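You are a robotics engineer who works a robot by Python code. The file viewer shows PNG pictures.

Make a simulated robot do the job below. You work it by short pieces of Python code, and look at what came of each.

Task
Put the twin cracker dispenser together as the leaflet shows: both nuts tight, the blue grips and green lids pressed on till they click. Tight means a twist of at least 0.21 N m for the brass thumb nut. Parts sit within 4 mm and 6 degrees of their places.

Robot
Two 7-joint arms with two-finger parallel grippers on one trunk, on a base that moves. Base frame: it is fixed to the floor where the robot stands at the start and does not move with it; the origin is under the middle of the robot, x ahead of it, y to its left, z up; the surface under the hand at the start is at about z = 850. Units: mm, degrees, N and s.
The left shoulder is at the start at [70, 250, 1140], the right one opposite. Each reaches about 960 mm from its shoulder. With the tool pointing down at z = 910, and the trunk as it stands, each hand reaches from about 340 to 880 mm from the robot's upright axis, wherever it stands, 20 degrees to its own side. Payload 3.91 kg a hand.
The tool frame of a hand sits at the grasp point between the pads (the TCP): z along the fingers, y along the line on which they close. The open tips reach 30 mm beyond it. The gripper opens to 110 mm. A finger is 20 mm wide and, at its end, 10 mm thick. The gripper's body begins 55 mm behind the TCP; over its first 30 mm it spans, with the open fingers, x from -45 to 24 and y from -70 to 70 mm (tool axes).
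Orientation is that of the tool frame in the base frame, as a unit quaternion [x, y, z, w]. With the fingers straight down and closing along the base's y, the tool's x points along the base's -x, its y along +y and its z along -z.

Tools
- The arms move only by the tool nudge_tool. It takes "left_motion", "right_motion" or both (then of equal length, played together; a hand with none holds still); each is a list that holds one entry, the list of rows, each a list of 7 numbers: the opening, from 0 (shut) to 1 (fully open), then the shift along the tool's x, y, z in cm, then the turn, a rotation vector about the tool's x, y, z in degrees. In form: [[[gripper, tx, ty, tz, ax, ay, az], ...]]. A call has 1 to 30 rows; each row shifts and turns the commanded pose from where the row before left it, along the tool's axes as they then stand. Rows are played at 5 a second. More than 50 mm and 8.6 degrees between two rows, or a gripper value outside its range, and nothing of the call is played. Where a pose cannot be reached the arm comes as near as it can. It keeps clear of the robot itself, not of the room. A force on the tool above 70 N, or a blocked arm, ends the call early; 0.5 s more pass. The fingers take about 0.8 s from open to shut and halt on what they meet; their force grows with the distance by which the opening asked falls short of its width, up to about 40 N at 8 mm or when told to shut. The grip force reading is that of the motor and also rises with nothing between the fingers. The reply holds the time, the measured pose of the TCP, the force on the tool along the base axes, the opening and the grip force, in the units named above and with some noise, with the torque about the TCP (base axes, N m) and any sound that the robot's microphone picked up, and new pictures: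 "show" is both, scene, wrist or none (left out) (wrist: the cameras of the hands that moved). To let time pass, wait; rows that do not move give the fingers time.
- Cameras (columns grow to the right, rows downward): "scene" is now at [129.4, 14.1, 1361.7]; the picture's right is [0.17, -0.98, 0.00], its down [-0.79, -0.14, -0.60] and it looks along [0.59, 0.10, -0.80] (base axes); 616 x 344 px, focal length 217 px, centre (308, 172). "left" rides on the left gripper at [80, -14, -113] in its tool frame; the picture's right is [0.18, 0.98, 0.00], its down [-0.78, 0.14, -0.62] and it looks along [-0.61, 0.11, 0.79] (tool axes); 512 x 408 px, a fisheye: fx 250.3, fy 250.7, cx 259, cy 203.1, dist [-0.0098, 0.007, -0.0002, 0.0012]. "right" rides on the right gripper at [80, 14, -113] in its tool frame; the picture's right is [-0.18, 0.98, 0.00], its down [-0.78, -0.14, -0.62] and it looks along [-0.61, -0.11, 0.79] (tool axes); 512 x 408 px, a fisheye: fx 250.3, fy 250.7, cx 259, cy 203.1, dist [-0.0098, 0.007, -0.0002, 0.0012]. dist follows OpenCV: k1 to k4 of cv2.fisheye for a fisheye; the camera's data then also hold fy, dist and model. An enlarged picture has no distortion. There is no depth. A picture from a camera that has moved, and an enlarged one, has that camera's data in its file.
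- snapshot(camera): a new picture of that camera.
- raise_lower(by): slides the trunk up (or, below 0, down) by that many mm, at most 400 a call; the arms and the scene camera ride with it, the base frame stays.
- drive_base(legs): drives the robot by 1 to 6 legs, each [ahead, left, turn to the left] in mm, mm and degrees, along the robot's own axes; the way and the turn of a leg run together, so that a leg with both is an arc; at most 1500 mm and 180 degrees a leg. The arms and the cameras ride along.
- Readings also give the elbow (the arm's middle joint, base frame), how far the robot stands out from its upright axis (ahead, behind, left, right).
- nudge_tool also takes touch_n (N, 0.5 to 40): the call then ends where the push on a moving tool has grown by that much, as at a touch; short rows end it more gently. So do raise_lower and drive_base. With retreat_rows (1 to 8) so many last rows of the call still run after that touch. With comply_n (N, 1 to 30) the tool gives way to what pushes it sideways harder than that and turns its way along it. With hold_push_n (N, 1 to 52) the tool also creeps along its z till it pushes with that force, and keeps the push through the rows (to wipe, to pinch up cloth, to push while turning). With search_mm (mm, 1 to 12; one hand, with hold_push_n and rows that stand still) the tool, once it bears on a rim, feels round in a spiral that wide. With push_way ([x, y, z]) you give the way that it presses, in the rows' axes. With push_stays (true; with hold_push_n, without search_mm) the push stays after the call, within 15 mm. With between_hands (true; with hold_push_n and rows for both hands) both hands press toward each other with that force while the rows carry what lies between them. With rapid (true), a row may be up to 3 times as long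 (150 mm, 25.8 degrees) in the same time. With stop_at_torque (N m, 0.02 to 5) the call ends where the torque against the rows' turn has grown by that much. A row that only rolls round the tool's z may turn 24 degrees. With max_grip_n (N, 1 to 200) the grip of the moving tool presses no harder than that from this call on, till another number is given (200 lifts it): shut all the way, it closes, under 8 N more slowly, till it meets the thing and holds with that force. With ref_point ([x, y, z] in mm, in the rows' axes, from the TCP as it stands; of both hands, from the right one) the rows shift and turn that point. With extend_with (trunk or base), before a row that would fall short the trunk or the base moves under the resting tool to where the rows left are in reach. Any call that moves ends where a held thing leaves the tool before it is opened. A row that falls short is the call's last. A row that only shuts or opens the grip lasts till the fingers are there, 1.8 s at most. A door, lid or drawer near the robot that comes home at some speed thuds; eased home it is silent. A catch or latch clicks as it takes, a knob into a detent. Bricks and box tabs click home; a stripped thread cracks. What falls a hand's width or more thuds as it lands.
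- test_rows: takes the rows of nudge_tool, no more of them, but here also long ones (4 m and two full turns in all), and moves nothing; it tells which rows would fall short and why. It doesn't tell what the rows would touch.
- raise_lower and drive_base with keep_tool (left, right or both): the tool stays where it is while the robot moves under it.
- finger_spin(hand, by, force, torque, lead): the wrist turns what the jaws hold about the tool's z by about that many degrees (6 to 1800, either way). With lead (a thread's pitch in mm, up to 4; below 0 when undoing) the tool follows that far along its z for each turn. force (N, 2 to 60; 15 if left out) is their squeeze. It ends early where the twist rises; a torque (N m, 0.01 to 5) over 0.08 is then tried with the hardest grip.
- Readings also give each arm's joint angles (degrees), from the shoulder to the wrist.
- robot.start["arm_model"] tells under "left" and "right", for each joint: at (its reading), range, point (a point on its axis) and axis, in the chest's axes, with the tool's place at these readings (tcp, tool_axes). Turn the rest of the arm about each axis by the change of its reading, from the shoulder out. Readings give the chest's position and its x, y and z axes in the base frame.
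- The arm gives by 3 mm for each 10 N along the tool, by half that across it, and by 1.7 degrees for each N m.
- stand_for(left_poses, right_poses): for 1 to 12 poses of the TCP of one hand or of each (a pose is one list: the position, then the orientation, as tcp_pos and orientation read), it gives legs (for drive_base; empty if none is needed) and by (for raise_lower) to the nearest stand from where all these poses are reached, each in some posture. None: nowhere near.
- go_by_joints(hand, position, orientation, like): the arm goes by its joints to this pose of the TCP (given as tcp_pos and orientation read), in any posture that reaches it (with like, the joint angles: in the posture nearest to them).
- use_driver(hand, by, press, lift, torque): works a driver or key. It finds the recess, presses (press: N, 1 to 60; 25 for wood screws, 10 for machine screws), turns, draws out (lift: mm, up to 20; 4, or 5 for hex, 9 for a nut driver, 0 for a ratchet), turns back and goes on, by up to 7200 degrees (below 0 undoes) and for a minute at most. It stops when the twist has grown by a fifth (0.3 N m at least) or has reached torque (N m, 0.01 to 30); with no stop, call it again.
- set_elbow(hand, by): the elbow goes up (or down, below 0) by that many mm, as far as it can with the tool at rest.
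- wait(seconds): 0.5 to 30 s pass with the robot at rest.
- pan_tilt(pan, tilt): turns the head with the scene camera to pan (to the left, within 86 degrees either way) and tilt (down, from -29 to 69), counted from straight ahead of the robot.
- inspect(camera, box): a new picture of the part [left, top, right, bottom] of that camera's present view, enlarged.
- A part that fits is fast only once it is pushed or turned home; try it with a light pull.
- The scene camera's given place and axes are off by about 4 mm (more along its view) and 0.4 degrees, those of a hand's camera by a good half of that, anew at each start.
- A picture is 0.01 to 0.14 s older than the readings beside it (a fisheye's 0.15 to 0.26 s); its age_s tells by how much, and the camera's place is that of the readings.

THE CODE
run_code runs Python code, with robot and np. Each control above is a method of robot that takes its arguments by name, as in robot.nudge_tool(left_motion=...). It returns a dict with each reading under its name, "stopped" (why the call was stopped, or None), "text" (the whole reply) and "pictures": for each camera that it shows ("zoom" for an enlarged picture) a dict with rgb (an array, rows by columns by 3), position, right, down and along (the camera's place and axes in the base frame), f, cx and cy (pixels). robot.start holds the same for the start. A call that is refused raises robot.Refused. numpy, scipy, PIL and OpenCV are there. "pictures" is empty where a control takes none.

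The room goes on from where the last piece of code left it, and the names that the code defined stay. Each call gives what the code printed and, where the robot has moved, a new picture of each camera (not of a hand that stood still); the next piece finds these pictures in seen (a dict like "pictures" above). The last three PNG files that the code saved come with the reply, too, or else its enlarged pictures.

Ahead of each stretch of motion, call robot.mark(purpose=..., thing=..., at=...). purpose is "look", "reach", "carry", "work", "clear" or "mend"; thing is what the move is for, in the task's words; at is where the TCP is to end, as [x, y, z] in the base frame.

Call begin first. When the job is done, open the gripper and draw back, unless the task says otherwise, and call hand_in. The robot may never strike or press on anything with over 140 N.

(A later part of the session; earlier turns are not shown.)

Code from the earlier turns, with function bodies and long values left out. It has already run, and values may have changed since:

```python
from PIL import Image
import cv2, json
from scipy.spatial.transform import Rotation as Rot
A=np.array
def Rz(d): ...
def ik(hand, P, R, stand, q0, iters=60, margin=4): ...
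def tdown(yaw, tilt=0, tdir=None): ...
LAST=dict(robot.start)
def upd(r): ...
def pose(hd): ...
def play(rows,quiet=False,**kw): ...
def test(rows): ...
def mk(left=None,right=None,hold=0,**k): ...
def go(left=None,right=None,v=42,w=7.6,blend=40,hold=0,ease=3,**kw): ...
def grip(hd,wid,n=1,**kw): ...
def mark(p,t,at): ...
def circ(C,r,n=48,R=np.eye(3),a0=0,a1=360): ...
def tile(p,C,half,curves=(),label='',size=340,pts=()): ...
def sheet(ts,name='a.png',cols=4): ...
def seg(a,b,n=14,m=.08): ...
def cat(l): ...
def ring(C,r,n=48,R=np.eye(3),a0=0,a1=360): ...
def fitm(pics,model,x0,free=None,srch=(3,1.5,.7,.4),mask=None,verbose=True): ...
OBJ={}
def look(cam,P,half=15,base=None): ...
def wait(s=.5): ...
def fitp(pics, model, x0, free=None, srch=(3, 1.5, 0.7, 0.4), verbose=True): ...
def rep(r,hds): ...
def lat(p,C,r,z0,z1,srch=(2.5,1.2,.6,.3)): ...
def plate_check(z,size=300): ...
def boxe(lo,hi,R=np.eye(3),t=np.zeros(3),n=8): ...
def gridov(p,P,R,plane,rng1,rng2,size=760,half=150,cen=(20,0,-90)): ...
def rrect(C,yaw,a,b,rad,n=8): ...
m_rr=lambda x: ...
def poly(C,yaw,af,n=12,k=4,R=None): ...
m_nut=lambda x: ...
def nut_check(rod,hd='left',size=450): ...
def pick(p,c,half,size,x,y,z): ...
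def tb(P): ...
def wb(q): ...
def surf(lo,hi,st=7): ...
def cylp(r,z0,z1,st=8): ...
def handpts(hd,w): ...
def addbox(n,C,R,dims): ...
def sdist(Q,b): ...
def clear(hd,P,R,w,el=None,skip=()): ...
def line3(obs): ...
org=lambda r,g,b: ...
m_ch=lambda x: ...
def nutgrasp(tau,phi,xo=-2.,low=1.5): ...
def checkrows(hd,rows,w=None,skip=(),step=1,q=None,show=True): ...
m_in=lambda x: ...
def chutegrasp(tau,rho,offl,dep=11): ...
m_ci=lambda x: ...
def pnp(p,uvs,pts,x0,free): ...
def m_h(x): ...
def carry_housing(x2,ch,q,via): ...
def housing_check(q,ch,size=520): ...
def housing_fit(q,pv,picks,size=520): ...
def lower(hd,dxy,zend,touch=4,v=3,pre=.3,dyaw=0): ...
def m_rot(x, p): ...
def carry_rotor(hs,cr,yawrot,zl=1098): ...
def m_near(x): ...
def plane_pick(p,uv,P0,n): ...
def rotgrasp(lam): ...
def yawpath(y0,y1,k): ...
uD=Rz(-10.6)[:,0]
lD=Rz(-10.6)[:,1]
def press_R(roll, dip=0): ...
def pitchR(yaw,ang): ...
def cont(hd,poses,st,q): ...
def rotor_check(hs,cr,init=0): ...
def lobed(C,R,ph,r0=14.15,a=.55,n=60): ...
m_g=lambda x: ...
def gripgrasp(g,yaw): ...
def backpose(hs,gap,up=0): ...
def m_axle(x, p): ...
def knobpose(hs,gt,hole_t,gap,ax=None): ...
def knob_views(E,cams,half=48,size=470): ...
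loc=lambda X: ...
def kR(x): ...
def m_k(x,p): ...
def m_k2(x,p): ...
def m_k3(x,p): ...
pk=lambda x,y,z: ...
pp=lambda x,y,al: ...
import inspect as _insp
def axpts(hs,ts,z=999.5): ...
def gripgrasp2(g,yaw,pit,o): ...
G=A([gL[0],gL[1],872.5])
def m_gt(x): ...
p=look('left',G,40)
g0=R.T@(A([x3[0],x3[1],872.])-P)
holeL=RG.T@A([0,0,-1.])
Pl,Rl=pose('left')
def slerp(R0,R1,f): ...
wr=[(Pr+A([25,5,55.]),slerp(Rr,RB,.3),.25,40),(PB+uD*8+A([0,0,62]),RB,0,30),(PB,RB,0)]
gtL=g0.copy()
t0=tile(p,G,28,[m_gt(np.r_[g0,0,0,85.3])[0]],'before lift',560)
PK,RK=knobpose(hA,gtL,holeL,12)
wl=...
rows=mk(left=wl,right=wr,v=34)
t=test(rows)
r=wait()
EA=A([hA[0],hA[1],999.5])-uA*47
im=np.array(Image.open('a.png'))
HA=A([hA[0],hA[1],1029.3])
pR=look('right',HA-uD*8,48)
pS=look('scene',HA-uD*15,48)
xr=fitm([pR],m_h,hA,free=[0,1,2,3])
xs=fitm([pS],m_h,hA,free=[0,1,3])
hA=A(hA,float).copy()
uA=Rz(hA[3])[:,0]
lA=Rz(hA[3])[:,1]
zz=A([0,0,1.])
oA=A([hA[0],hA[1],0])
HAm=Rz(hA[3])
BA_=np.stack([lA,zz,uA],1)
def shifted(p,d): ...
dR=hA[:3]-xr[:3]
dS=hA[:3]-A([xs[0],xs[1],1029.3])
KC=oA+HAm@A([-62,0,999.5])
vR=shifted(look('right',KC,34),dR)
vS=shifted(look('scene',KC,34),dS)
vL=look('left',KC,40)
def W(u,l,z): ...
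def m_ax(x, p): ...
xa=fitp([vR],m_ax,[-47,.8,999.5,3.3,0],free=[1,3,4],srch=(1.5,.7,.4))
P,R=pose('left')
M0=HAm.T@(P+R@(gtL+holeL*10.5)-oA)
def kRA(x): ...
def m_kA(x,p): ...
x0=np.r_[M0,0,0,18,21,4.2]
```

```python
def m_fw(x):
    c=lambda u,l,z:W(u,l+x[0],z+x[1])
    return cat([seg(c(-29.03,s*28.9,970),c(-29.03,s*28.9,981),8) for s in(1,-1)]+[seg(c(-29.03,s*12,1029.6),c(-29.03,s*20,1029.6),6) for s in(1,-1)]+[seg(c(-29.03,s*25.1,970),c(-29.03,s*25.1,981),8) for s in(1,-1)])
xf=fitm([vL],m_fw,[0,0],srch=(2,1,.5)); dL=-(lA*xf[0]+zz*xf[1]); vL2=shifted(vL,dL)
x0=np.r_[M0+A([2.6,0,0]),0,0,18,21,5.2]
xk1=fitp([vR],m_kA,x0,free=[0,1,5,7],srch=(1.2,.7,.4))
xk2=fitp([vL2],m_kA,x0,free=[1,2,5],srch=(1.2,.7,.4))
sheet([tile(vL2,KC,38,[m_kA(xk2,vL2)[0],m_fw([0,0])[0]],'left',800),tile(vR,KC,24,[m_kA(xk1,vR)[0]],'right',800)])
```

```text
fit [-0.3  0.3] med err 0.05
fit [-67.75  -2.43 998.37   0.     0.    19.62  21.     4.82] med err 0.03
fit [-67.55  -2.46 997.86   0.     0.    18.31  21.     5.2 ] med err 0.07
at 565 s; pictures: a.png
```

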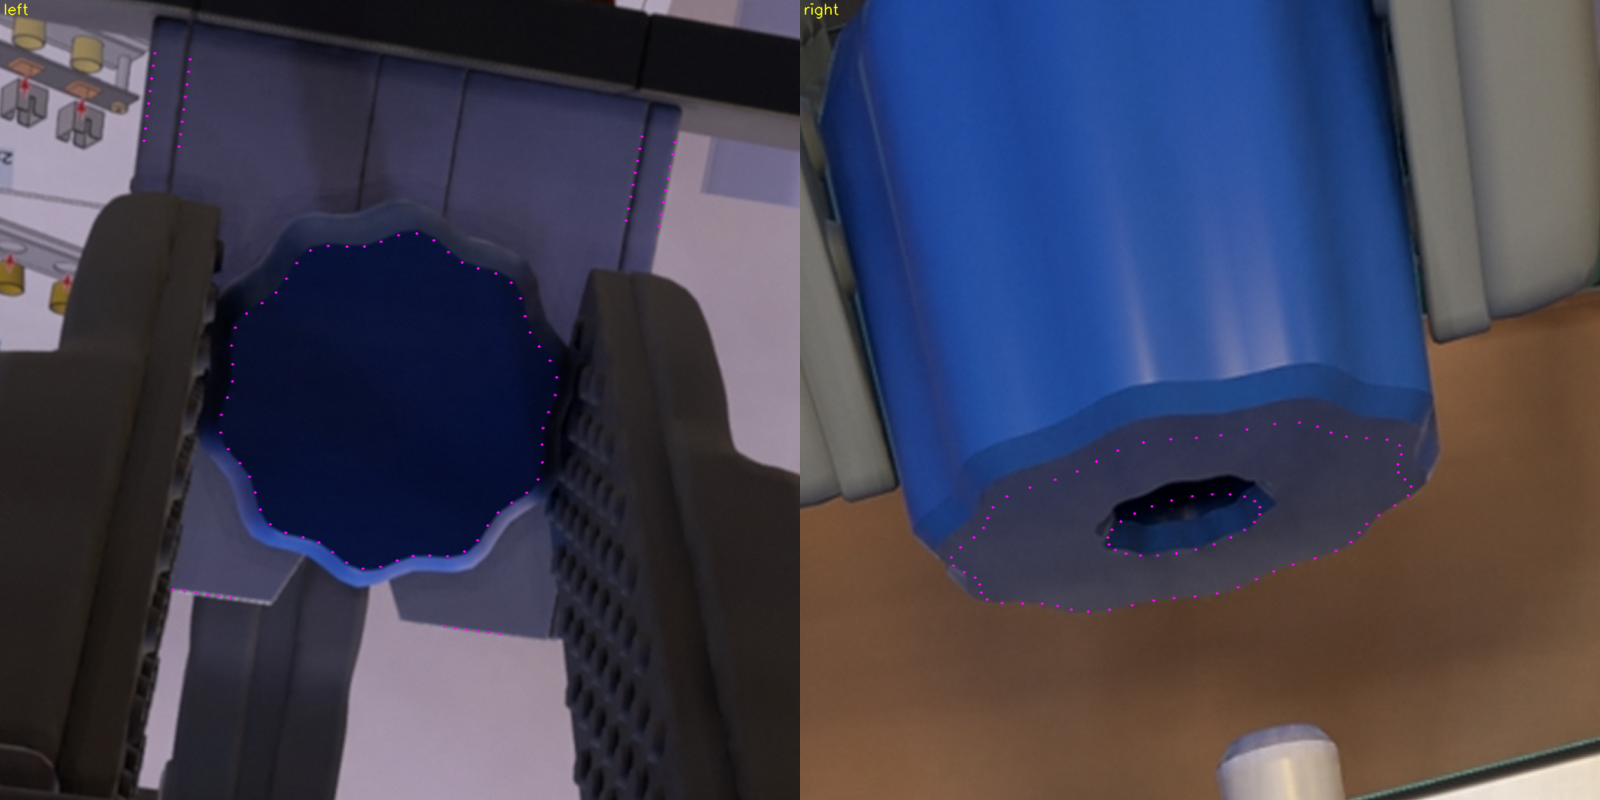

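```python
def m_kA(x,p):
    R=kRA(x); M=W(*x[:3]); a=R[:,2]
    if p['cam']=='right':
        f=lobed(M+a*(x[6]/2-1.6),R,x[5],15.6,.6); k=np.where((f[0]-M)@zz>7)[0]
        return cat([lobed(M+a*x[6]/2,R,x[5],14.08),lobed(M+a*x[6]/2,R,x[5],x[7],.2,30)])
    return lobed(M-a*x[6]/2,R,x[5],14.08)
res=[]
for pit in (-3,-5,-7):
    x0=A([-68.2,-2.45,998.6,pit,0,19,21,5.3])
    xk1=fitp([vR],m_kA,x0,free=[0,1,3,4,5,7],srch=(1,.7,.4))
xk=fitp([vR,vL2],m_kA,xk1,free=[0,1,2,3,4,5,7],srch=(1.2,.7,.4))
xkl=fitp([vR,vL2],m_kA,xk,free=[0,1,2,3,4,5,6,7],srch=(.7,.4))
sheet([tile(vL2,KC,24,[m_kA(xkl,vL2)[0]],'left',800),tile(vR,KC,24,[m_kA(xkl,vR)[0]],'right',800)])
for xx in(xk,xkl): print('hole',HAm.T@(W(*xx[:3])+kRA(xx)[:,2]*xx[6]/2-oA))
```

```text
fit [-68.    -2.32 998.6   -1.93   0.46  18.59  21.     5.34] med err 0.06
fit [-68.12  -2.49 998.6   -5.45  -1.07  20.12  21.     5.3 ] med err 0.12
fit [-68.    -2.34 998.6   -1.96   0.37  19.13  21.     5.32] med err 0.05
fit [-68.13  -2.41 998.06  -1.99   0.58  18.27  21.     5.34] med err 0.05
fit [-68.41  -2.44 997.99  -1.99   0.62  18.28  21.53   5.34] med err 0.03
hole [-57.64  -2.3  998.43]
hole [-57.65  -2.32 998.36]
at 565 s; pictures: a.png
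```

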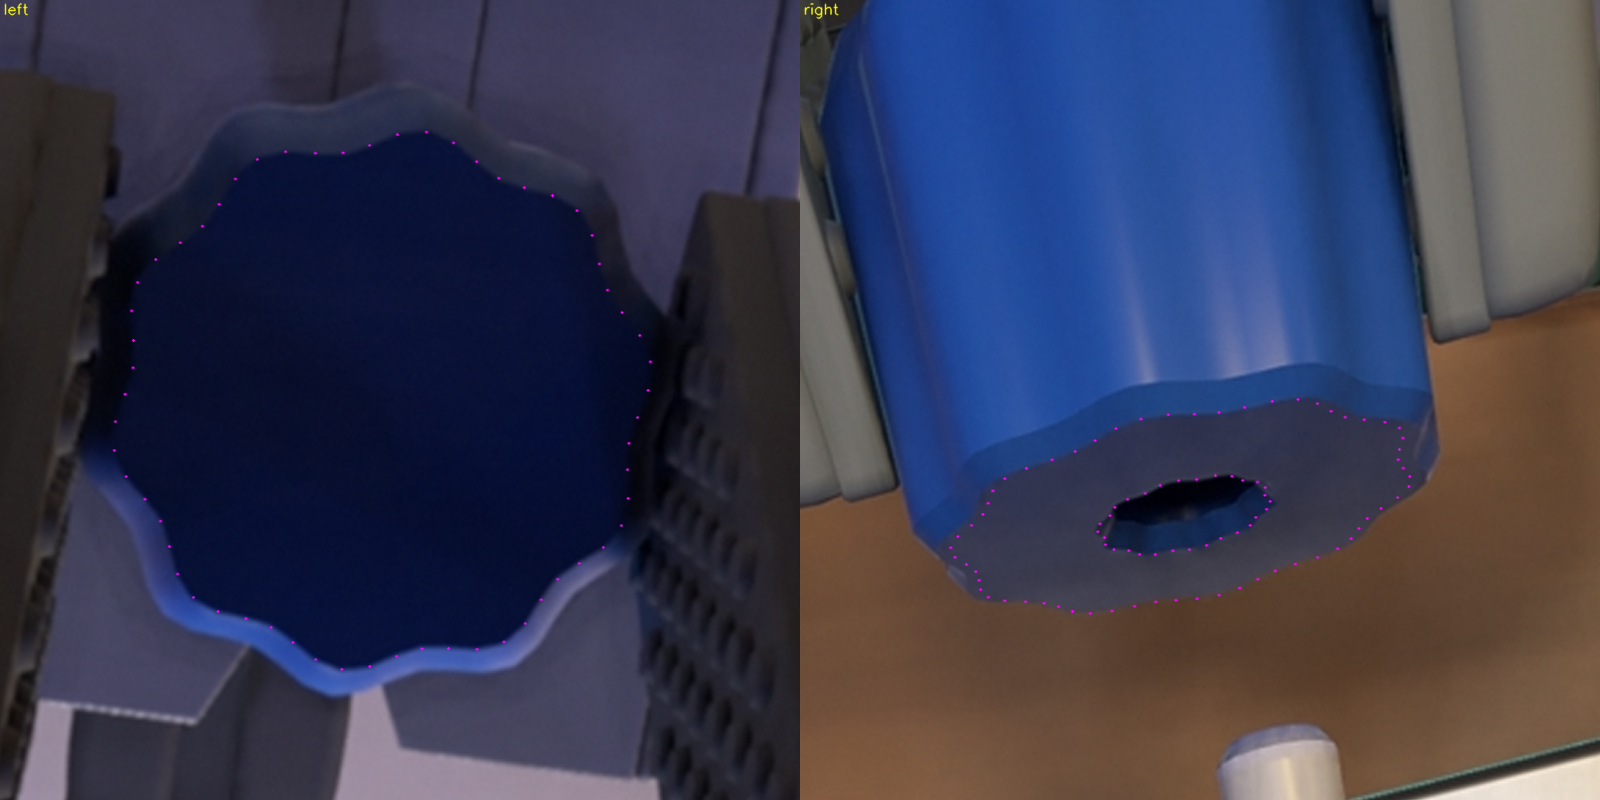

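```python
Cs=W(-29,-2,997); vS2=shifted(look('scene',Cs,22),dS)
pts=[W(u,-4.2,z) for u in(-29.03,-25.13) for z in(995.5,)]
sheet([tile(vS2,Cs,12,[seg(W(-29.03,-6,z),W(-29.03,-3,z),6)[0] for z in(994,995,996,997)],'scene',800,pts=pts), tile(vR,W(-47,0,999.5),10,[circ(W(-46.4,.86,999.5),3.1,24,BA_),circ(W(-45.6,.86,999.5),3.95,24,BA_)],'right',800)])
```

```text
at 565 s; pictures: a.png
```

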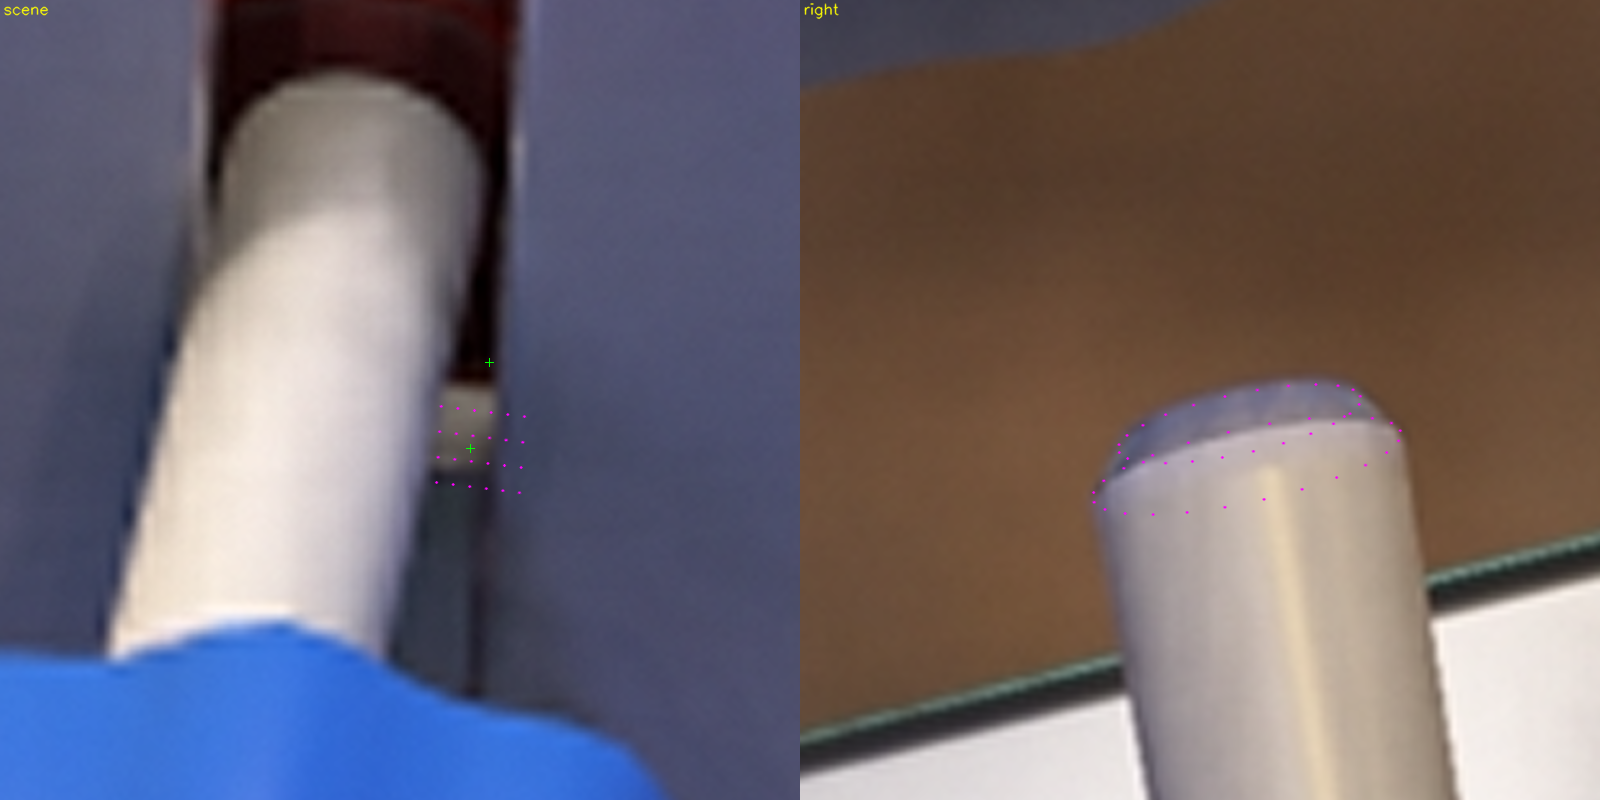

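```python
P,R=pose('left'); Hc=W(*xkl[:3])+kRA(xkl)[:,2]*xkl[6]/2; a=kRA(xkl)[:,2]
dRot=Rot.from_rotvec(np.cross(a,uA)).as_matrix(); Tg=W(-52.5,.8,998.8); P1=Tg+dRot@(P-Hc); R1=dRot@R
hs=A(hA).copy(); hs[:2]=xr[:2]
PB1,RB=backpose(hs,8,0.5); PB2,_=backpose(hs,2.2,0.5); PB1=PB1+lA*.5; PB2=PB2+lA*.5
rows=mk(left=[(P1,R1,0)],right=[(PB1,RB,0,5),(PB2,RB,0)],v=7,ease=2); print(test(rows),len(rows['left']))
mark('carry','blue grip',P1)
r=play(rows); r=wait(); rep(r,['left','right']); print(P1,PB2)
def measureA(xk0,xr0):
    global vR,vL2,xr,xa,xkl,pR
    pR=look('right',HA-uD*8,48); xr=fitm([pR],m_h,xr0,free=[0,1,2,3]); dR=hA[:3]-xr[:3]
    vR=shifted(look('right',W(-55,0,999),34),dR); vL=look('left',W(-55,0,999),42); xf=fitm([vL],m_fw,[0,0],srch=(2,1,.5)); vL2=shifted(vL,-(lA*xf[0]+zz*xf[1]))
    xa=fitp([vR],m_ax,[-46,.8,998.7,3.95,0],free=[1,4],srch=(1.5,.7,.4))
    xkl=fitp([vR,vL2],m_kA,xk0,free=[0,1,2,3,4,5],srch=(1.5,1,.7,.4)); print('hole',HAm.T@(W(*xkl[:3])+kRA(xkl)[:,2]*xkl[6]/2-oA))
    sheet([tile(vL2,W(-55,0,999),36,[m_kA(xkl,vL2)[0],m_fw([0,0])[0]],'left',600),tile(vR,W(-55,0,999),24,[m_kA(xkl,vR)[0],m_ax(xa,vR)[0]],'right',600),tile(pR,HA-zz*10,42,[m_h(xr)[0]],'right',600)])
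Pn,Rn=pose('left'); Mt=R.T@(W(*xkl[:3])-P); xk0=xkl.copy(); xk0[:3]=HAm.T@(Pn+Rn@Mt-oA); xk0[3:5]=0
measureA(xk0,xr)
```

```text
every row is in reach 6
left t 566.9 [ 355.5  194.6 1006.3] yaw -11.31 lean(x,y) 62.03 -10.03 | w 31.1 gf 22.8 F [-0.2, 0.4, -1.4] T [0.0, 0.03, 0.0] q [113, 17, -119, 140, -146, 97, -51]
right t 566.9 [ 484.4  169.3 1017.7] yaw -11.04 lean(x,y) -4.85 1.04 | w 0.0 gf 31.5 F [0.3, 0.0, 0.1] T [-0.02, -0.02, -0.03] q [95, 7, -86, 76, -82, 97, -110]
left t 567.4 [ 355.6  194.5 1005.9] yaw -11.31 lean(x,y) 62.03 -10.03 | w 31.1 gf 23.9 F [0.1, -0.6, -0.2] T [0.01, 0.01, -0.03] q [113, 17, -119, 140, -146, 97, -51]
right t 567.4 [ 484.6  169.2 1017.3] yaw -11.04 lean(x,y) -4.85 1.04 | w 0.0 gf 30.6 F [-0.2, 0.4, -0.3] T [0.01, -0.01, -0.02] q [95, 7, -86, 76, -82, 97, -110]
[ 354.87  193.32 1006.69] [ 483.42  168.18 1017.56]
fit [ 439.96  175.17 1029.67  -11.01   58.07   57.8     3.69    3.9 ] med err 0.02
fit [0.44 0.3 ] med err 0.11
fit [-46.     0.77 998.7    3.95  -0.01] med err 0.03
fit [-62.77   2.01 998.13   0.48  -0.24  18.38  21.53   5.34] med err 0.04
hole [-52.01   1.97 998.04]
at 567 s; pictures: scene, right, left, a.png
```

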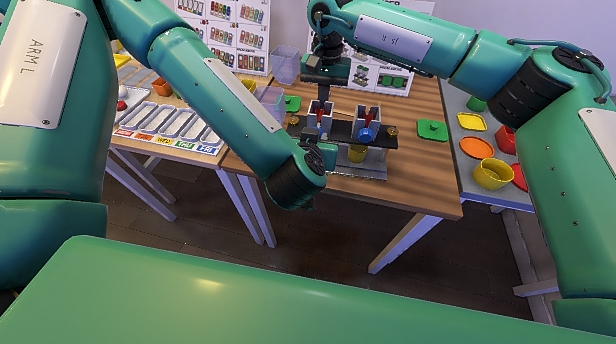

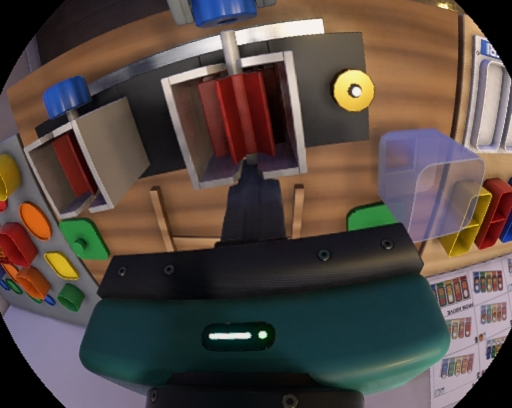

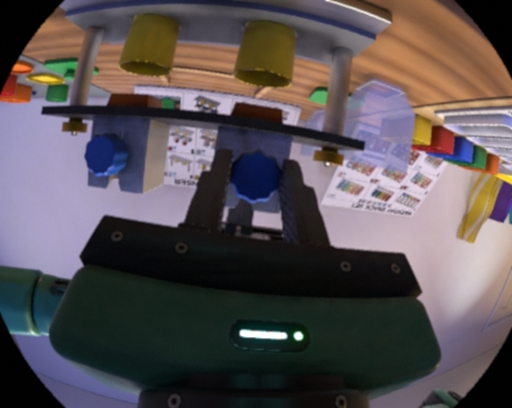

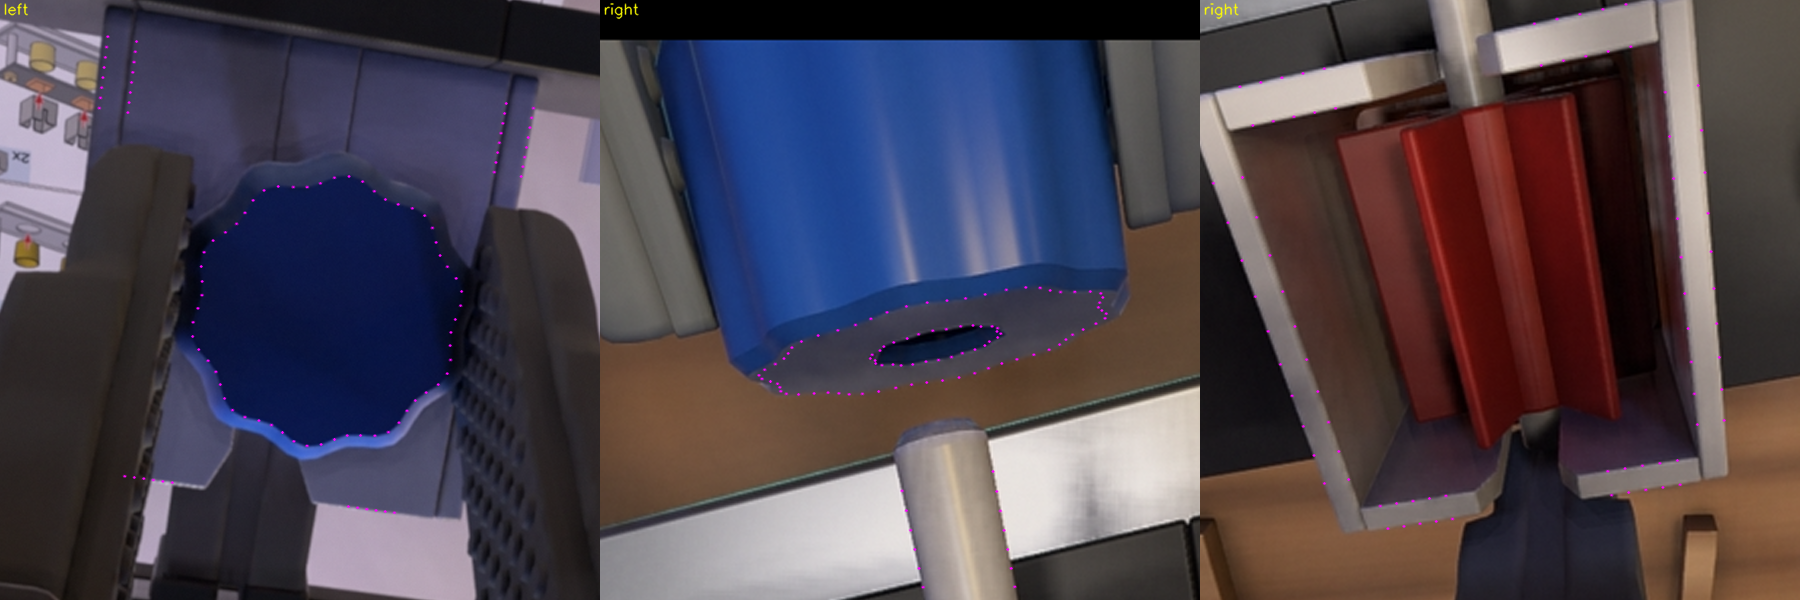

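```python
P,R=pose('left'); Pr,Rr=pose('right'); Mt=R.T@(W(*xkl[:3])-P)
P1=P-lA*1.2+zz*.7+uA*1.5
r=go(left=[(P1,R,0)],right=[(Pr-uA*2.6,Rr,0)],v=1.6,ease=1,quiet=True); r=wait(); rep(r,['left','right'])
Pn,Rn=pose('left'); xk0=xkl.copy(); xk0[:3]=HAm.T@(Pn+Rn@Mt-oA)
measureA(xk0,xr); print('backstop gap',(pose('right')[0]+pose('right')[1]@A([10,0,19.])-xr[:3])@uA-29)
```

```text
left t 568.8 [ 357.3  193.3 1008. ] yaw -11.31 lean(x,y) 62.03 -10.03 | w 31.1 gf 23.4 F [1.0, -0.2, 0.5] T [-0.01, 0.0, 0.0] q [113, 17, -119, 140, -146, 97, -51]
right t 568.8 [ 481.3  168.6 1019.2] yaw -11.04 lean(x,y) -4.85 1.04 | w 0.0 gf 31.2 F [0.7, -0.1, 0.1] T [0.03, 0.01, 0.0] q [95, 7, -86, 76, -82, 97, -110]
fit [ 439.24  175.67 1029.93  -10.94   58.07   57.8     3.69    3.9 ] med err 0.02
fit [0.06 0.55] med err 0.06
fit [-46.     0.72 998.7    3.95  -0.01] med err 0.03
fit [-61.15   0.79 999.76   0.55  -0.43  18.45  21.53   5.34] med err 0.05
hole [-50.39   0.71 999.66]
backstop gap 2.0290714409173845
at 569 s; pictures: scene, a.png
```

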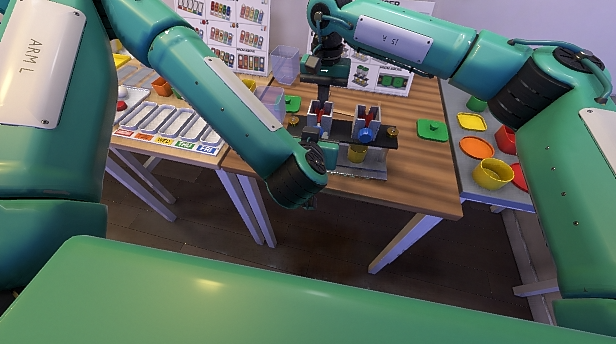

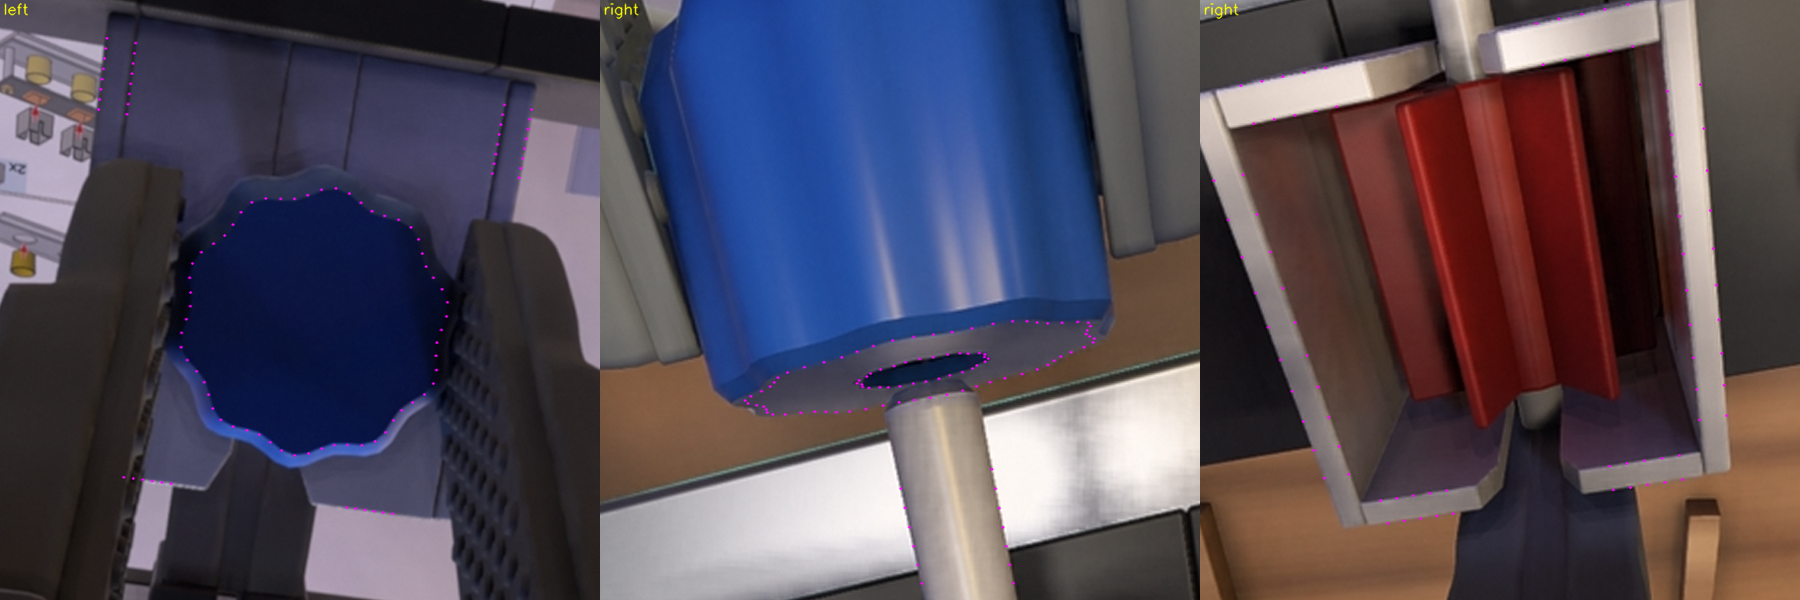

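```python
P,R=pose('left'); T=P+uA*16.5-zz*.8
mark('work','blue grip',T)
r=go(left=[(P+uA*1.2-zz*.8,R,0,0),(T,R,0)],v=1.6,ease=1,blend=0,touch_n=6); print(r['text'].split('\n')[-3:]); r=wait(); rep(r,['left','right'])
print('moved',(pose('left')[0]-P)@uA,(pose('left')[0]-P)@lA)
pR=look('right',HA-uD*12-zz*25,52); tA1=tile(pR,W(-14,0,1000),50,[m_h(xr)[0]],'pressed',750); sheet([tA1])
```

```text
left t 571.3 [ 371.6  189.9 1007.5] yaw -11.31 lean(x,y) 62.27 -10.04 | w 31.1 gf 22.8 F [-4.3, 0.8, 1.6] T [-0.01, -0.08, 0.02] q [114, 18, -120, 138, -147, 95, -53]
  >> None ['heard: snap']
['chest axes: [[0.983, -0.1834, -0.0041], [0.1834, 0.983, -0.0004], [0.0041, -0.0004, 1.0]]', 'head pan, tilt: [10.0, 52.7]', 'heard: snap']
left t 571.8 [ 371.6  189.8 1007.5] yaw -11.31 lean(x,y) 62.27 -10.04 | w 31.1 gf 22.8 F [-4.8, 0.9, 1.6] T [-0.03, -0.08, 0.02] q [114, 18, -120, 138, -147, 95, -53]
right t 571.8 [ 482.5  167.6 1017.8] yaw -11.16 lean(x,y) -4.71 1.27 | w 0.0 gf 31.1 F [4.6, -1.8, -0.8] T [-0.05, -0.14, -0.01] q [95, 7, -86, 76, -82, 97, -110]
moved 14.70447752362129 -0.7199588580721628
at 572 s; pictures: scene, left, a.png
```

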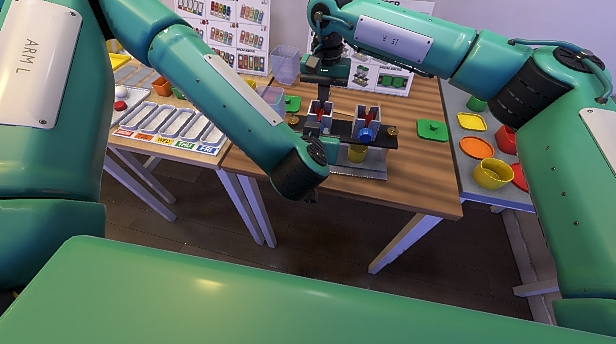

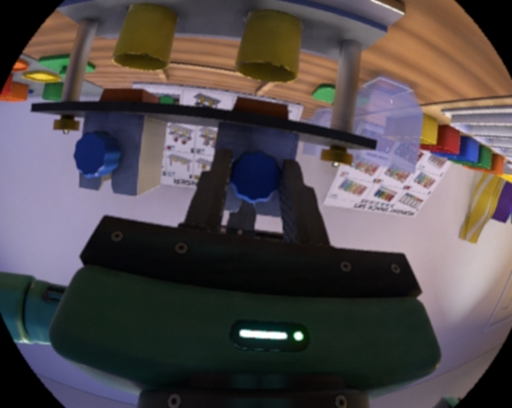

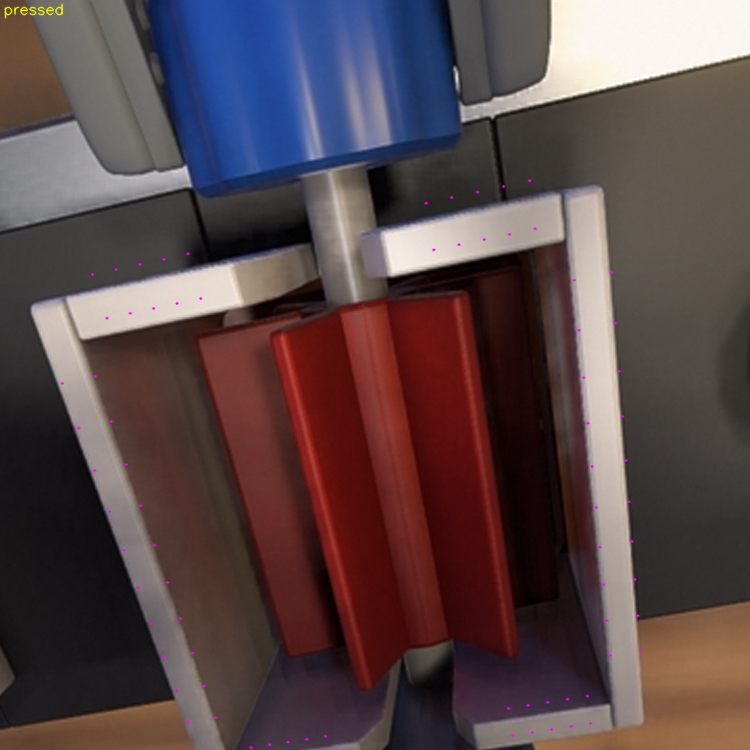

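```python
P,R=pose('left'); T=P-uA*3.6
mark('work','blue grip',T)
r=go(left=[(T,R,0)],v=1.5,ease=1,touch_n=6,quiet=True); r=wait(); rep(r,['left','right']); print('moved',(pose('left')[0]-P)@uA)
pR2=look('right',HA-uD*12-zz*25,52); xr=fitm([pR2],m_h,xr,free=[0,1,2,3]); 
pS=look('scene',HA-uD*15,48); xs=fitm([pS],m_h,hA,free=[0,1,3])
sheet([tA1,tile(pR2,W(-14,0,1000),50,[m_h(xr)[0]],'pulled',750)])
```

```text
left t 573.4 [ 370.1  191.2 1007.6] yaw -11.37 lean(x,y) 61.86 -10.12 | w 31.1 gf 22.8 F [0.3, -0.9, 0.5] T [-0.03, -0.06, -0.04] q [113, 18, -120, 138, -146, 95, -52]
right t 573.4 [ 482.   168.5 1018.2] yaw -11.16 lean(x,y) -4.95 1.17 | w 0.0 gf 31.1 F [0.4, 0.0, 0.2] T [-0.02, -0.03, 0.0] q [95, 7, -86, 76, -82, 97, -110]
moved -1.7386231909831775
fit [ 439.48  175.18 1030.19  -11.04   58.07   57.8     3.69    3.9 ] med err 0.03
fit [ 441.31  175.58 1029.6   -11.03   58.07   57.8     3.69    3.9 ] med err 0.02
at 573 s; pictures: scene, a.png
```

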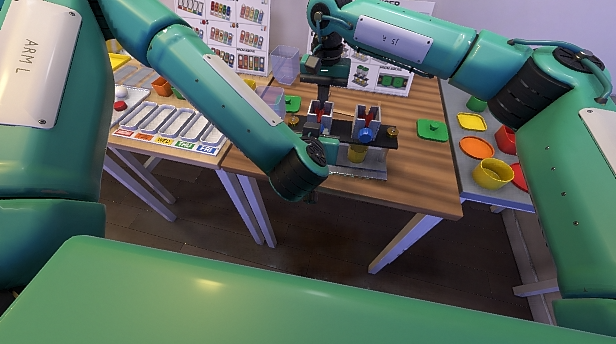

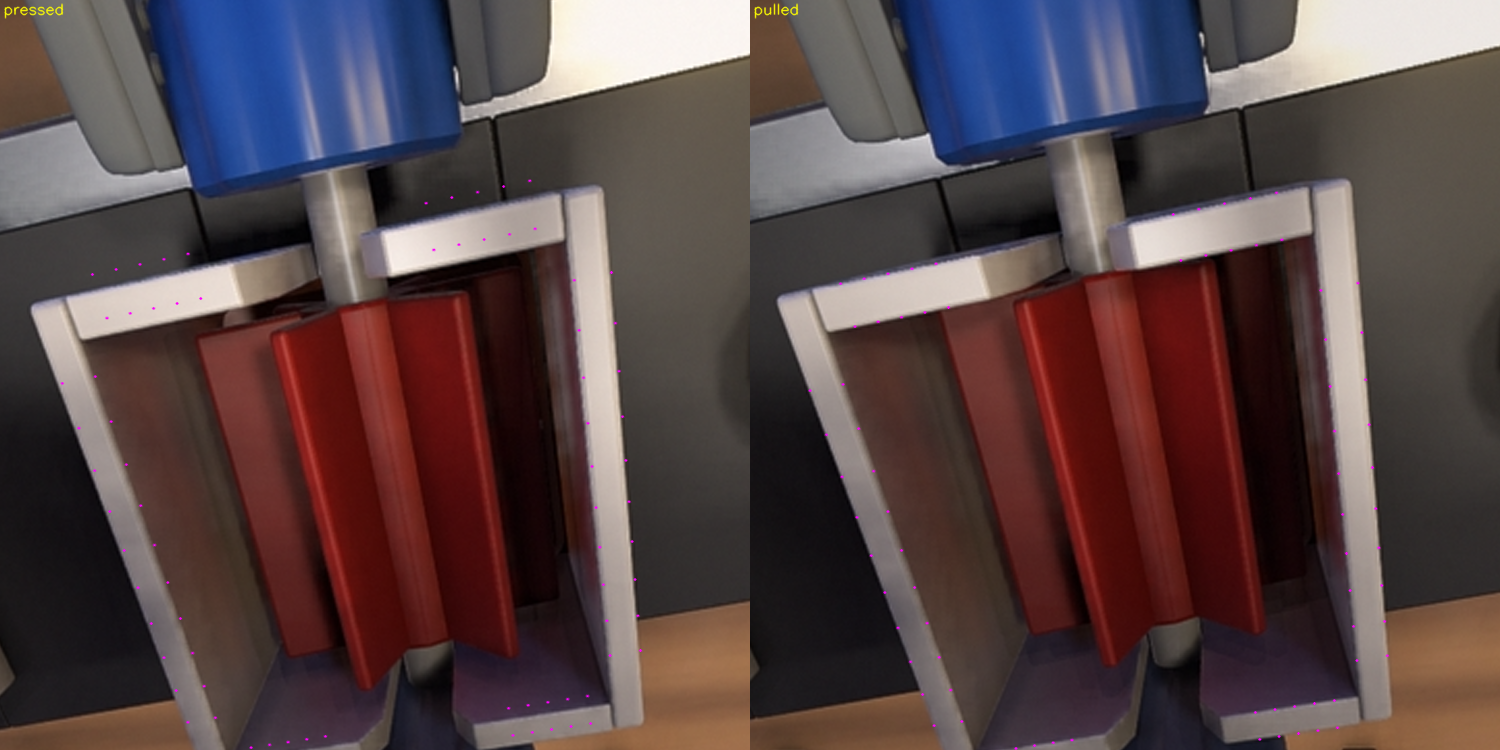

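```python
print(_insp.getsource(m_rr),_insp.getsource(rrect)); print(OBJ['hopN'],OBJ['hopF'])
CN=A([580.9,328.8,912.]); CF=A([858,290.2,912.])
hN={c:look(c,CN,85) for c in('left','right','scene')}; hF={c:look(c,CF,85) for c in('scene',)}
sheet([tile(hN[c],CN,85,[m_rr(OBJ['hopN'])[0]],c,640) for c in hN]+[tile(hF['scene'],CF,85,[m_rr(OBJ['hopF'])[0]],'far',640)],cols=2)
```

```text
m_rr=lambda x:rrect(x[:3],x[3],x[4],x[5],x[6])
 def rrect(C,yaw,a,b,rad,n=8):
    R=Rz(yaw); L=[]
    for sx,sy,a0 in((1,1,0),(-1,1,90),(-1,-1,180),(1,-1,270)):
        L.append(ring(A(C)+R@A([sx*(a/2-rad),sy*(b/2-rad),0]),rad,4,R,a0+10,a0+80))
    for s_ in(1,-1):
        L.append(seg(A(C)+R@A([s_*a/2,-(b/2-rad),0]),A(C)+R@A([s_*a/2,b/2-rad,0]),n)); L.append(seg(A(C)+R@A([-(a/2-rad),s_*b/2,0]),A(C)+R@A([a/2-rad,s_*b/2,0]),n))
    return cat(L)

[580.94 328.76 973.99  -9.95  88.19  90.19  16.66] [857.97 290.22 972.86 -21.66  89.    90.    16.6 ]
at 573 s; pictures: a.png
```

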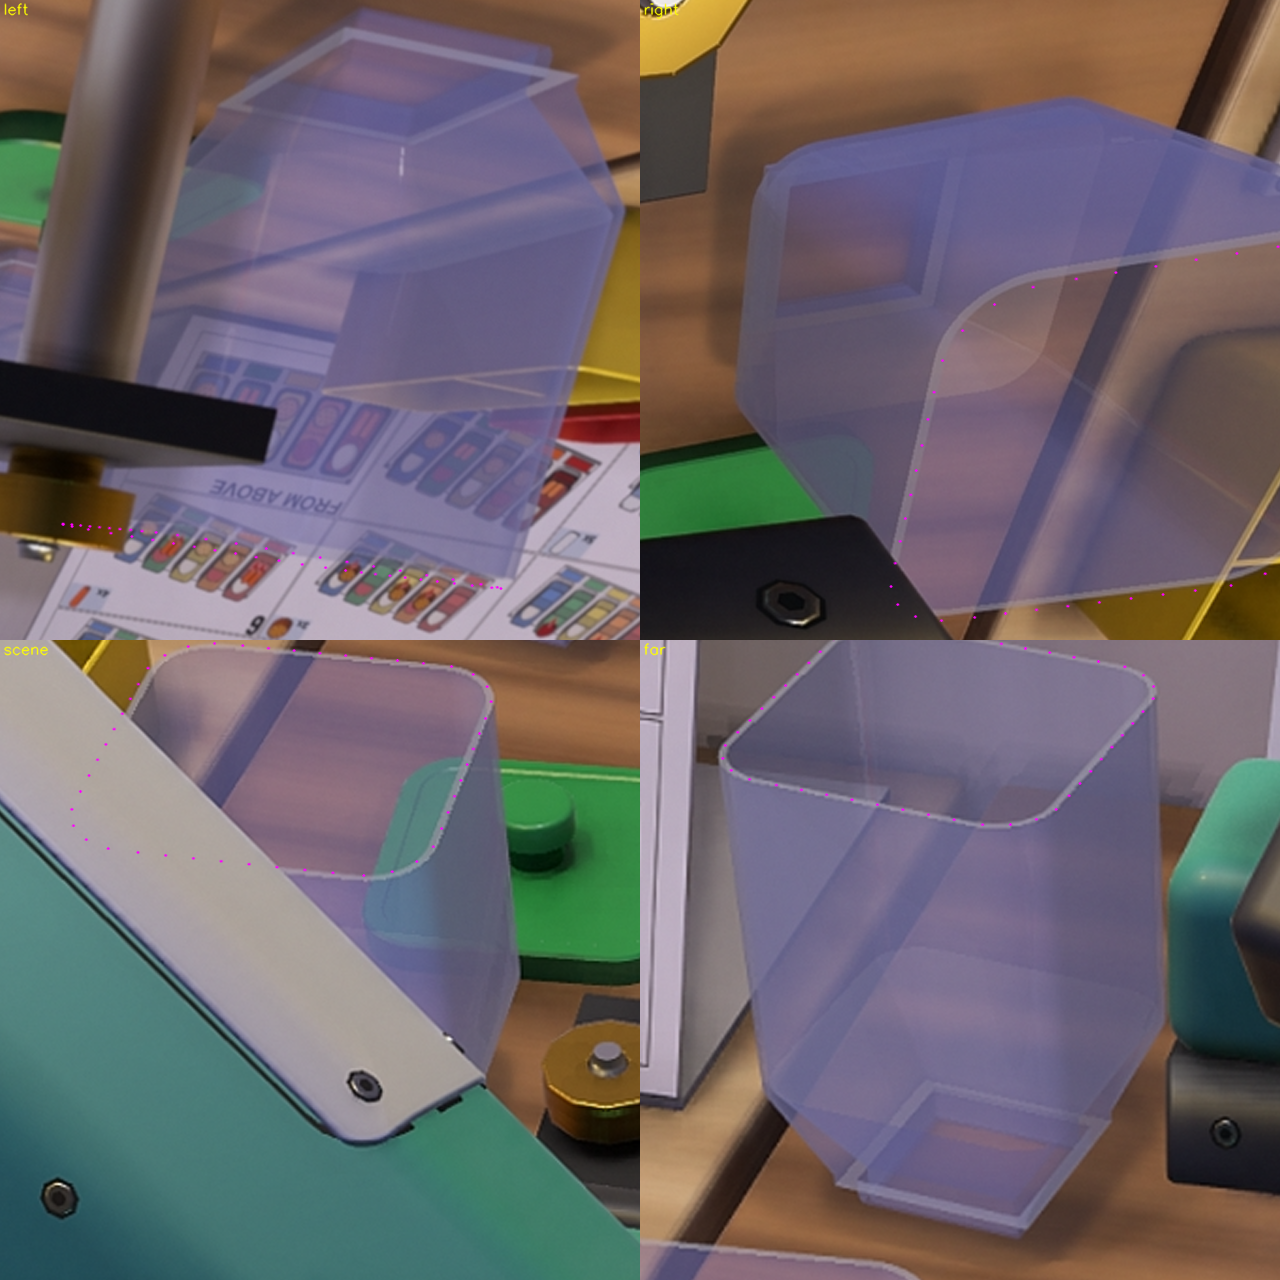

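```python
qL0=A([78,50,-86,90,-79,80,-10.]); qR0=A([78,50,-86,90,-79,80,-10.])
LP={'hopN':(A([581,329,955.]),tdown(80)),'hopNup':(A([581,329,1140.]),tdown(80)),'hopF':(A([856,290,955.]),tdown(68.3)),'hopFup':(A([856,290,1030.]),tdown(68.3)),
    'A':(A([441.6,175.6,1122.]),tdown(79)),'Aup':(A([441.6,175.6,1155.]),tdown(79)),'B':(A([422,63,1122.]),tdown(79)),'Bup':(A([422,63,1155.]),tdown(79)),
    'lidL':(A([700,281,890.]),tdown(85)),'lidA':(A([441.6,175.6,1205.]),tdown(79)),'lidAup':(A([441.6,175.6,1240.]),tdown(79))}
RP={'lidR':(A([548.5,-213,890.]),tdown(-102)),'lidB':(A([422,63,1205.]),tdown(-100.6)),'lidBup':(A([422,63,1240.]),tdown(-100.6))}
def evalstand(s,show=False):
    worst=0; out={}
    for hd,D in(('left',LP),('right',RP)):
        for k,(P,R) in D.items():
            q,e,el=ik(hd,P,R,s,qL0,120,margin=6); out[k]=(e,np.round(q).astype(int).tolist()); worst=max(worst,e)
    if show:
        for k in out: print('  ',k,out[k])
    return worst,[k for k in out if out[k][0]>1]
for s in [(20,197,-10),(40,200,-15),(40,160,-10),(50,200,-20),(60,130,-10),(30,130,-5)]:
    for cz in(1200,1260,1320):
        print(s,cz,evalstand(s+(cz,)))
```

```text
(20, 197, -10) 1200 (0.3, [])
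(20, 197, -10) 1260 (0.2, [])
(20, 197, -10) 1320 (0.3, [])
(40, 200, -15) 1200 (0.2, [])
(40, 200, -15) 1260 (0.1, [])
(40, 200, -15) 1320 (0.2, [])
(40, 160, -10) 1200 (0.2, [])
(40, 160, -10) 1260 (0.1, [])
(40, 160, -10) 1320 (0.1, [])
(50, 200, -20) 1200 (0.3, [])
(50, 200, -20) 1260 (0.1, [])
(50, 200, -20) 1320 (0.2, [])
(60, 130, -10) 1200 (0.1, [])
(60, 130, -10) 1260 (0.3, [])
(60, 130, -10) 1320 (0.1, [])
(30, 130, -5) 1200 (0.3, [])
(30, 130, -5) 1260 (0.3, [])
(30, 130, -5) 1320 (0.3, [])
at 573 s; pictures: none, as the robot has not moved
```

```python
for s in [(14,200,-10.4,1250),(30,197,-10.4,1240)]:
    print(s,evalstand(s,True))
print({k:v for k,v in LAST.items() if 'stands' in k or 'trunk' in k or 'elbow' in k or 'chest' in k})
def pq(P,R): return [float(x) for x in P]+[float(x) for x in Rot.from_matrix(R).as_quat()]
print(robot.stand_for(left_poses=[pq(*v) for v in LP.values()],right_poses=[pq(*v) for v in RP.values()])['text'])
```

```text
hopN (0.0, [80, 49, -93, 109, -100, 82, -28])
   hopNup (0.0, [94, 49, -84, 110, -84, 98, -28])
   hopF (0.0, [82, 15, -90, 32, -92, 82, -84])
   hopFup (0.3, [87, 17, -89, 37, -91, 88, -82])
   A (0.0, [95, 28, -85, 121, -83, 94, 3])
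   Aup (0.0, [97, 28, -82, 120, -78, 96, 3])
   B (0.0, [95, 11, -86, 109, -83, 93, 8])
   Bup (0.0, [98, 11, -83, 108, -80, 95, 8])
   lidL (0.0, [76, 34, -94, 80, -99, 76, -37])
   lidA (0.2, [102, 28, -79, 118, -73, 99, 2])
   lidAup (0.0, [105, 27, -77, 116, -69, 101, 2])
   lidR (0.0, [75, 50, -94, 93, -101, 75, -44])
   lidB (0.0, [102, 29, -79, 118, -73, 99, 2])
   lidBup (0.0, [105, 28, -77, 116, -69, 102, 2])
(14, 200, -10.4, 1250) (0.3, [])
   hopN (0.0, [80, 51, -93, 113, -100, 83, -27])
   hopNup (0.3, [95, 51, -83, 113, -82, 99, -26])
   hopF (0.1, [82, 19, -90, 42, -93, 83, -79])
   hopFup (0.1, [88, 21, -89, 45, -91, 89, -77])
   A (0.0, [96, 28, -84, 124, -81, 95, 6])
   Aup (0.0, [98, 28, -81, 122, -77, 96, 5])
   B (0.0, [96, 11, -85, 111, -82, 94, 11])
   Bup (0.1, [99, 11, -82, 110, -78, 95, 10])
   lidL (0.0, [77, 35, -94, 84, -99, 77, -35])
   lidA (0.0, [103, 27, -78, 120, -71, 99, 4])
   lidAup (0.0, [106, 27, -76, 117, -67, 102, 4])
   lidR (0.0, [75, 52, -94, 96, -101, 76, -42])
   lidB (0.0, [103, 29, -78, 120, -71, 100, 4])
   lidBup (0.0, [106, 28, -76, 118, -67, 102, 4])
(30, 197, -10.4, 1240) (0.3, [])
{'left_elbow': [362.9, 498.6, 1280.1], 'right_elbow': [283.1, -139.3, 1174.0], 'trunk travel left (down, up)': [-572.0, 368.0], 'stands out': [675.0, 290.0, 443.0, 350.0], 'chest position': [-119.1, 223.3, 1137.1], 'chest axes': [[0.983, -0.1834, -0.0042], [0.1834, 0.983, -0.0004], [0.0042, -0.0004, 1.0]]}
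legs: [[300.0, 0.0, 0.0]]
by: 0.0
at 573 s; pictures: scene
```

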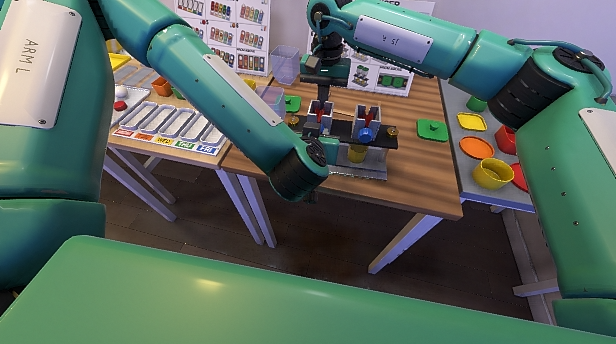

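```python
Pl,Rl=pose('left'); Pr,Rr=pose('right')
addbox('knobA',W(-48,0,998.7),Rz(hA[3]),[22,32,32])
Tl=Pl-uA*12+zz*12; Tr=Pr+uA*13+zz*12
mark('clear','blue grip',Tl+zz*100)
r=grip('left',50,1,quiet=True)
rows=mk(left=[(Tl,Rl,50/110)],right=[(Pr+uA*8+zz*2,Rr,0,4),(Tr,Rr,0)],v=12,ease=1); t=test(rows); print(t); assert 'every row' in t
r=play(rows)
r=upd(robot.raise_lower(by=100)); rep(r,['left','right']); print(LAST['chest position'])
```

```text
every row is in reach
left t 574.8 [ 358.8  193.3 1020.8] yaw -11.37 lean(x,y) 62.00 -10.13 | w 50.3 gf 0.1 F [-0.5, -1.0, -0.5] T [-0.03, -0.01, 0.0] q [115, 18, -118, 140, -144, 96, -52]
right t 574.8 [ 493.8  166.6 1029.9] yaw -11.16 lean(x,y) -4.95 1.17 | w 0.0 gf 31.3 F [-1.2, -0.4, 0.4] T [0.0, -0.03, -0.02] q [96, 6, -86, 73, -81, 98, -112]
left t 576.5 [ 360.9  192.1 1119.8] yaw -11.37 lean(x,y) 61.86 -10.12 | w 50.3 gf 0.0 F [-0.4, 1.0, 0.5] T [0.0, 0.05, 0.02] q [115, 18, -118, 140, -144, 96, -52]
right t 576.5 [ 495.5  166.7 1129.4] yaw -11.16 lean(x,y) -4.95 1.17 | w 0.0 gf 30.3 F [0.1, -0.2, -0.3] T [-0.05, 0.01, 0.0] q [96, 6, -86, 73, -81, 98, -112]
[-118.8, 222.9, 1238.2]
at 577 s; pictures: scene, right, left
```

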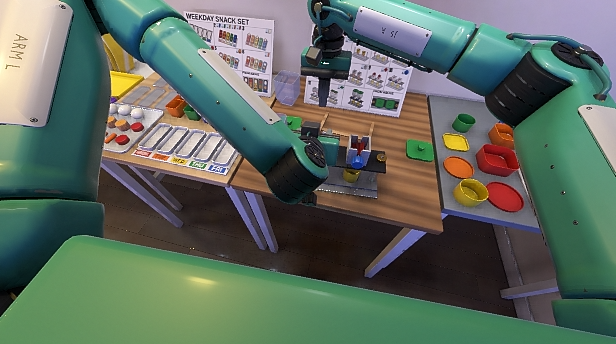

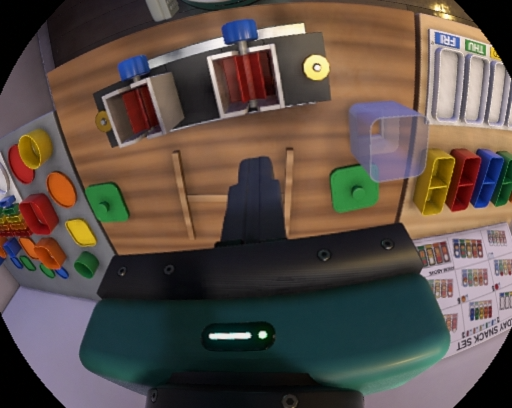

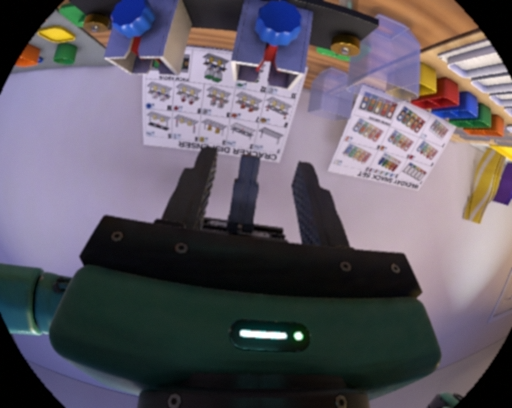

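```python
z=robot.inspect(camera='left',box=[140,40,295,165])['pictures']['zoom']; Image.fromarray(cv2.resize(z['rgb'][::-1,::-1].copy(),None,fx=2.4,fy=2.4,interpolation=cv2.INTER_CUBIC)).save('a.png')
z=robot.inspect(camera='scene',box=[335,80,405,120])['pictures']['zoom']; Image.fromarray(cv2.resize(z['rgb'],None,fx=2.2,fy=2.2,interpolation=cv2.INTER_CUBIC)).save('b.png')
z=robot.inspect(camera='scene',box=[300,80,370,120])['pictures']['zoom']; Image.fromarray(cv2.resize(z['rgb'],None,fx=2.2,fy=2.2,interpolation=cv2.INTER_CUBIC)).save('c.png')
```

```text
at 577 s; pictures: a.png, b.png, c.png
```

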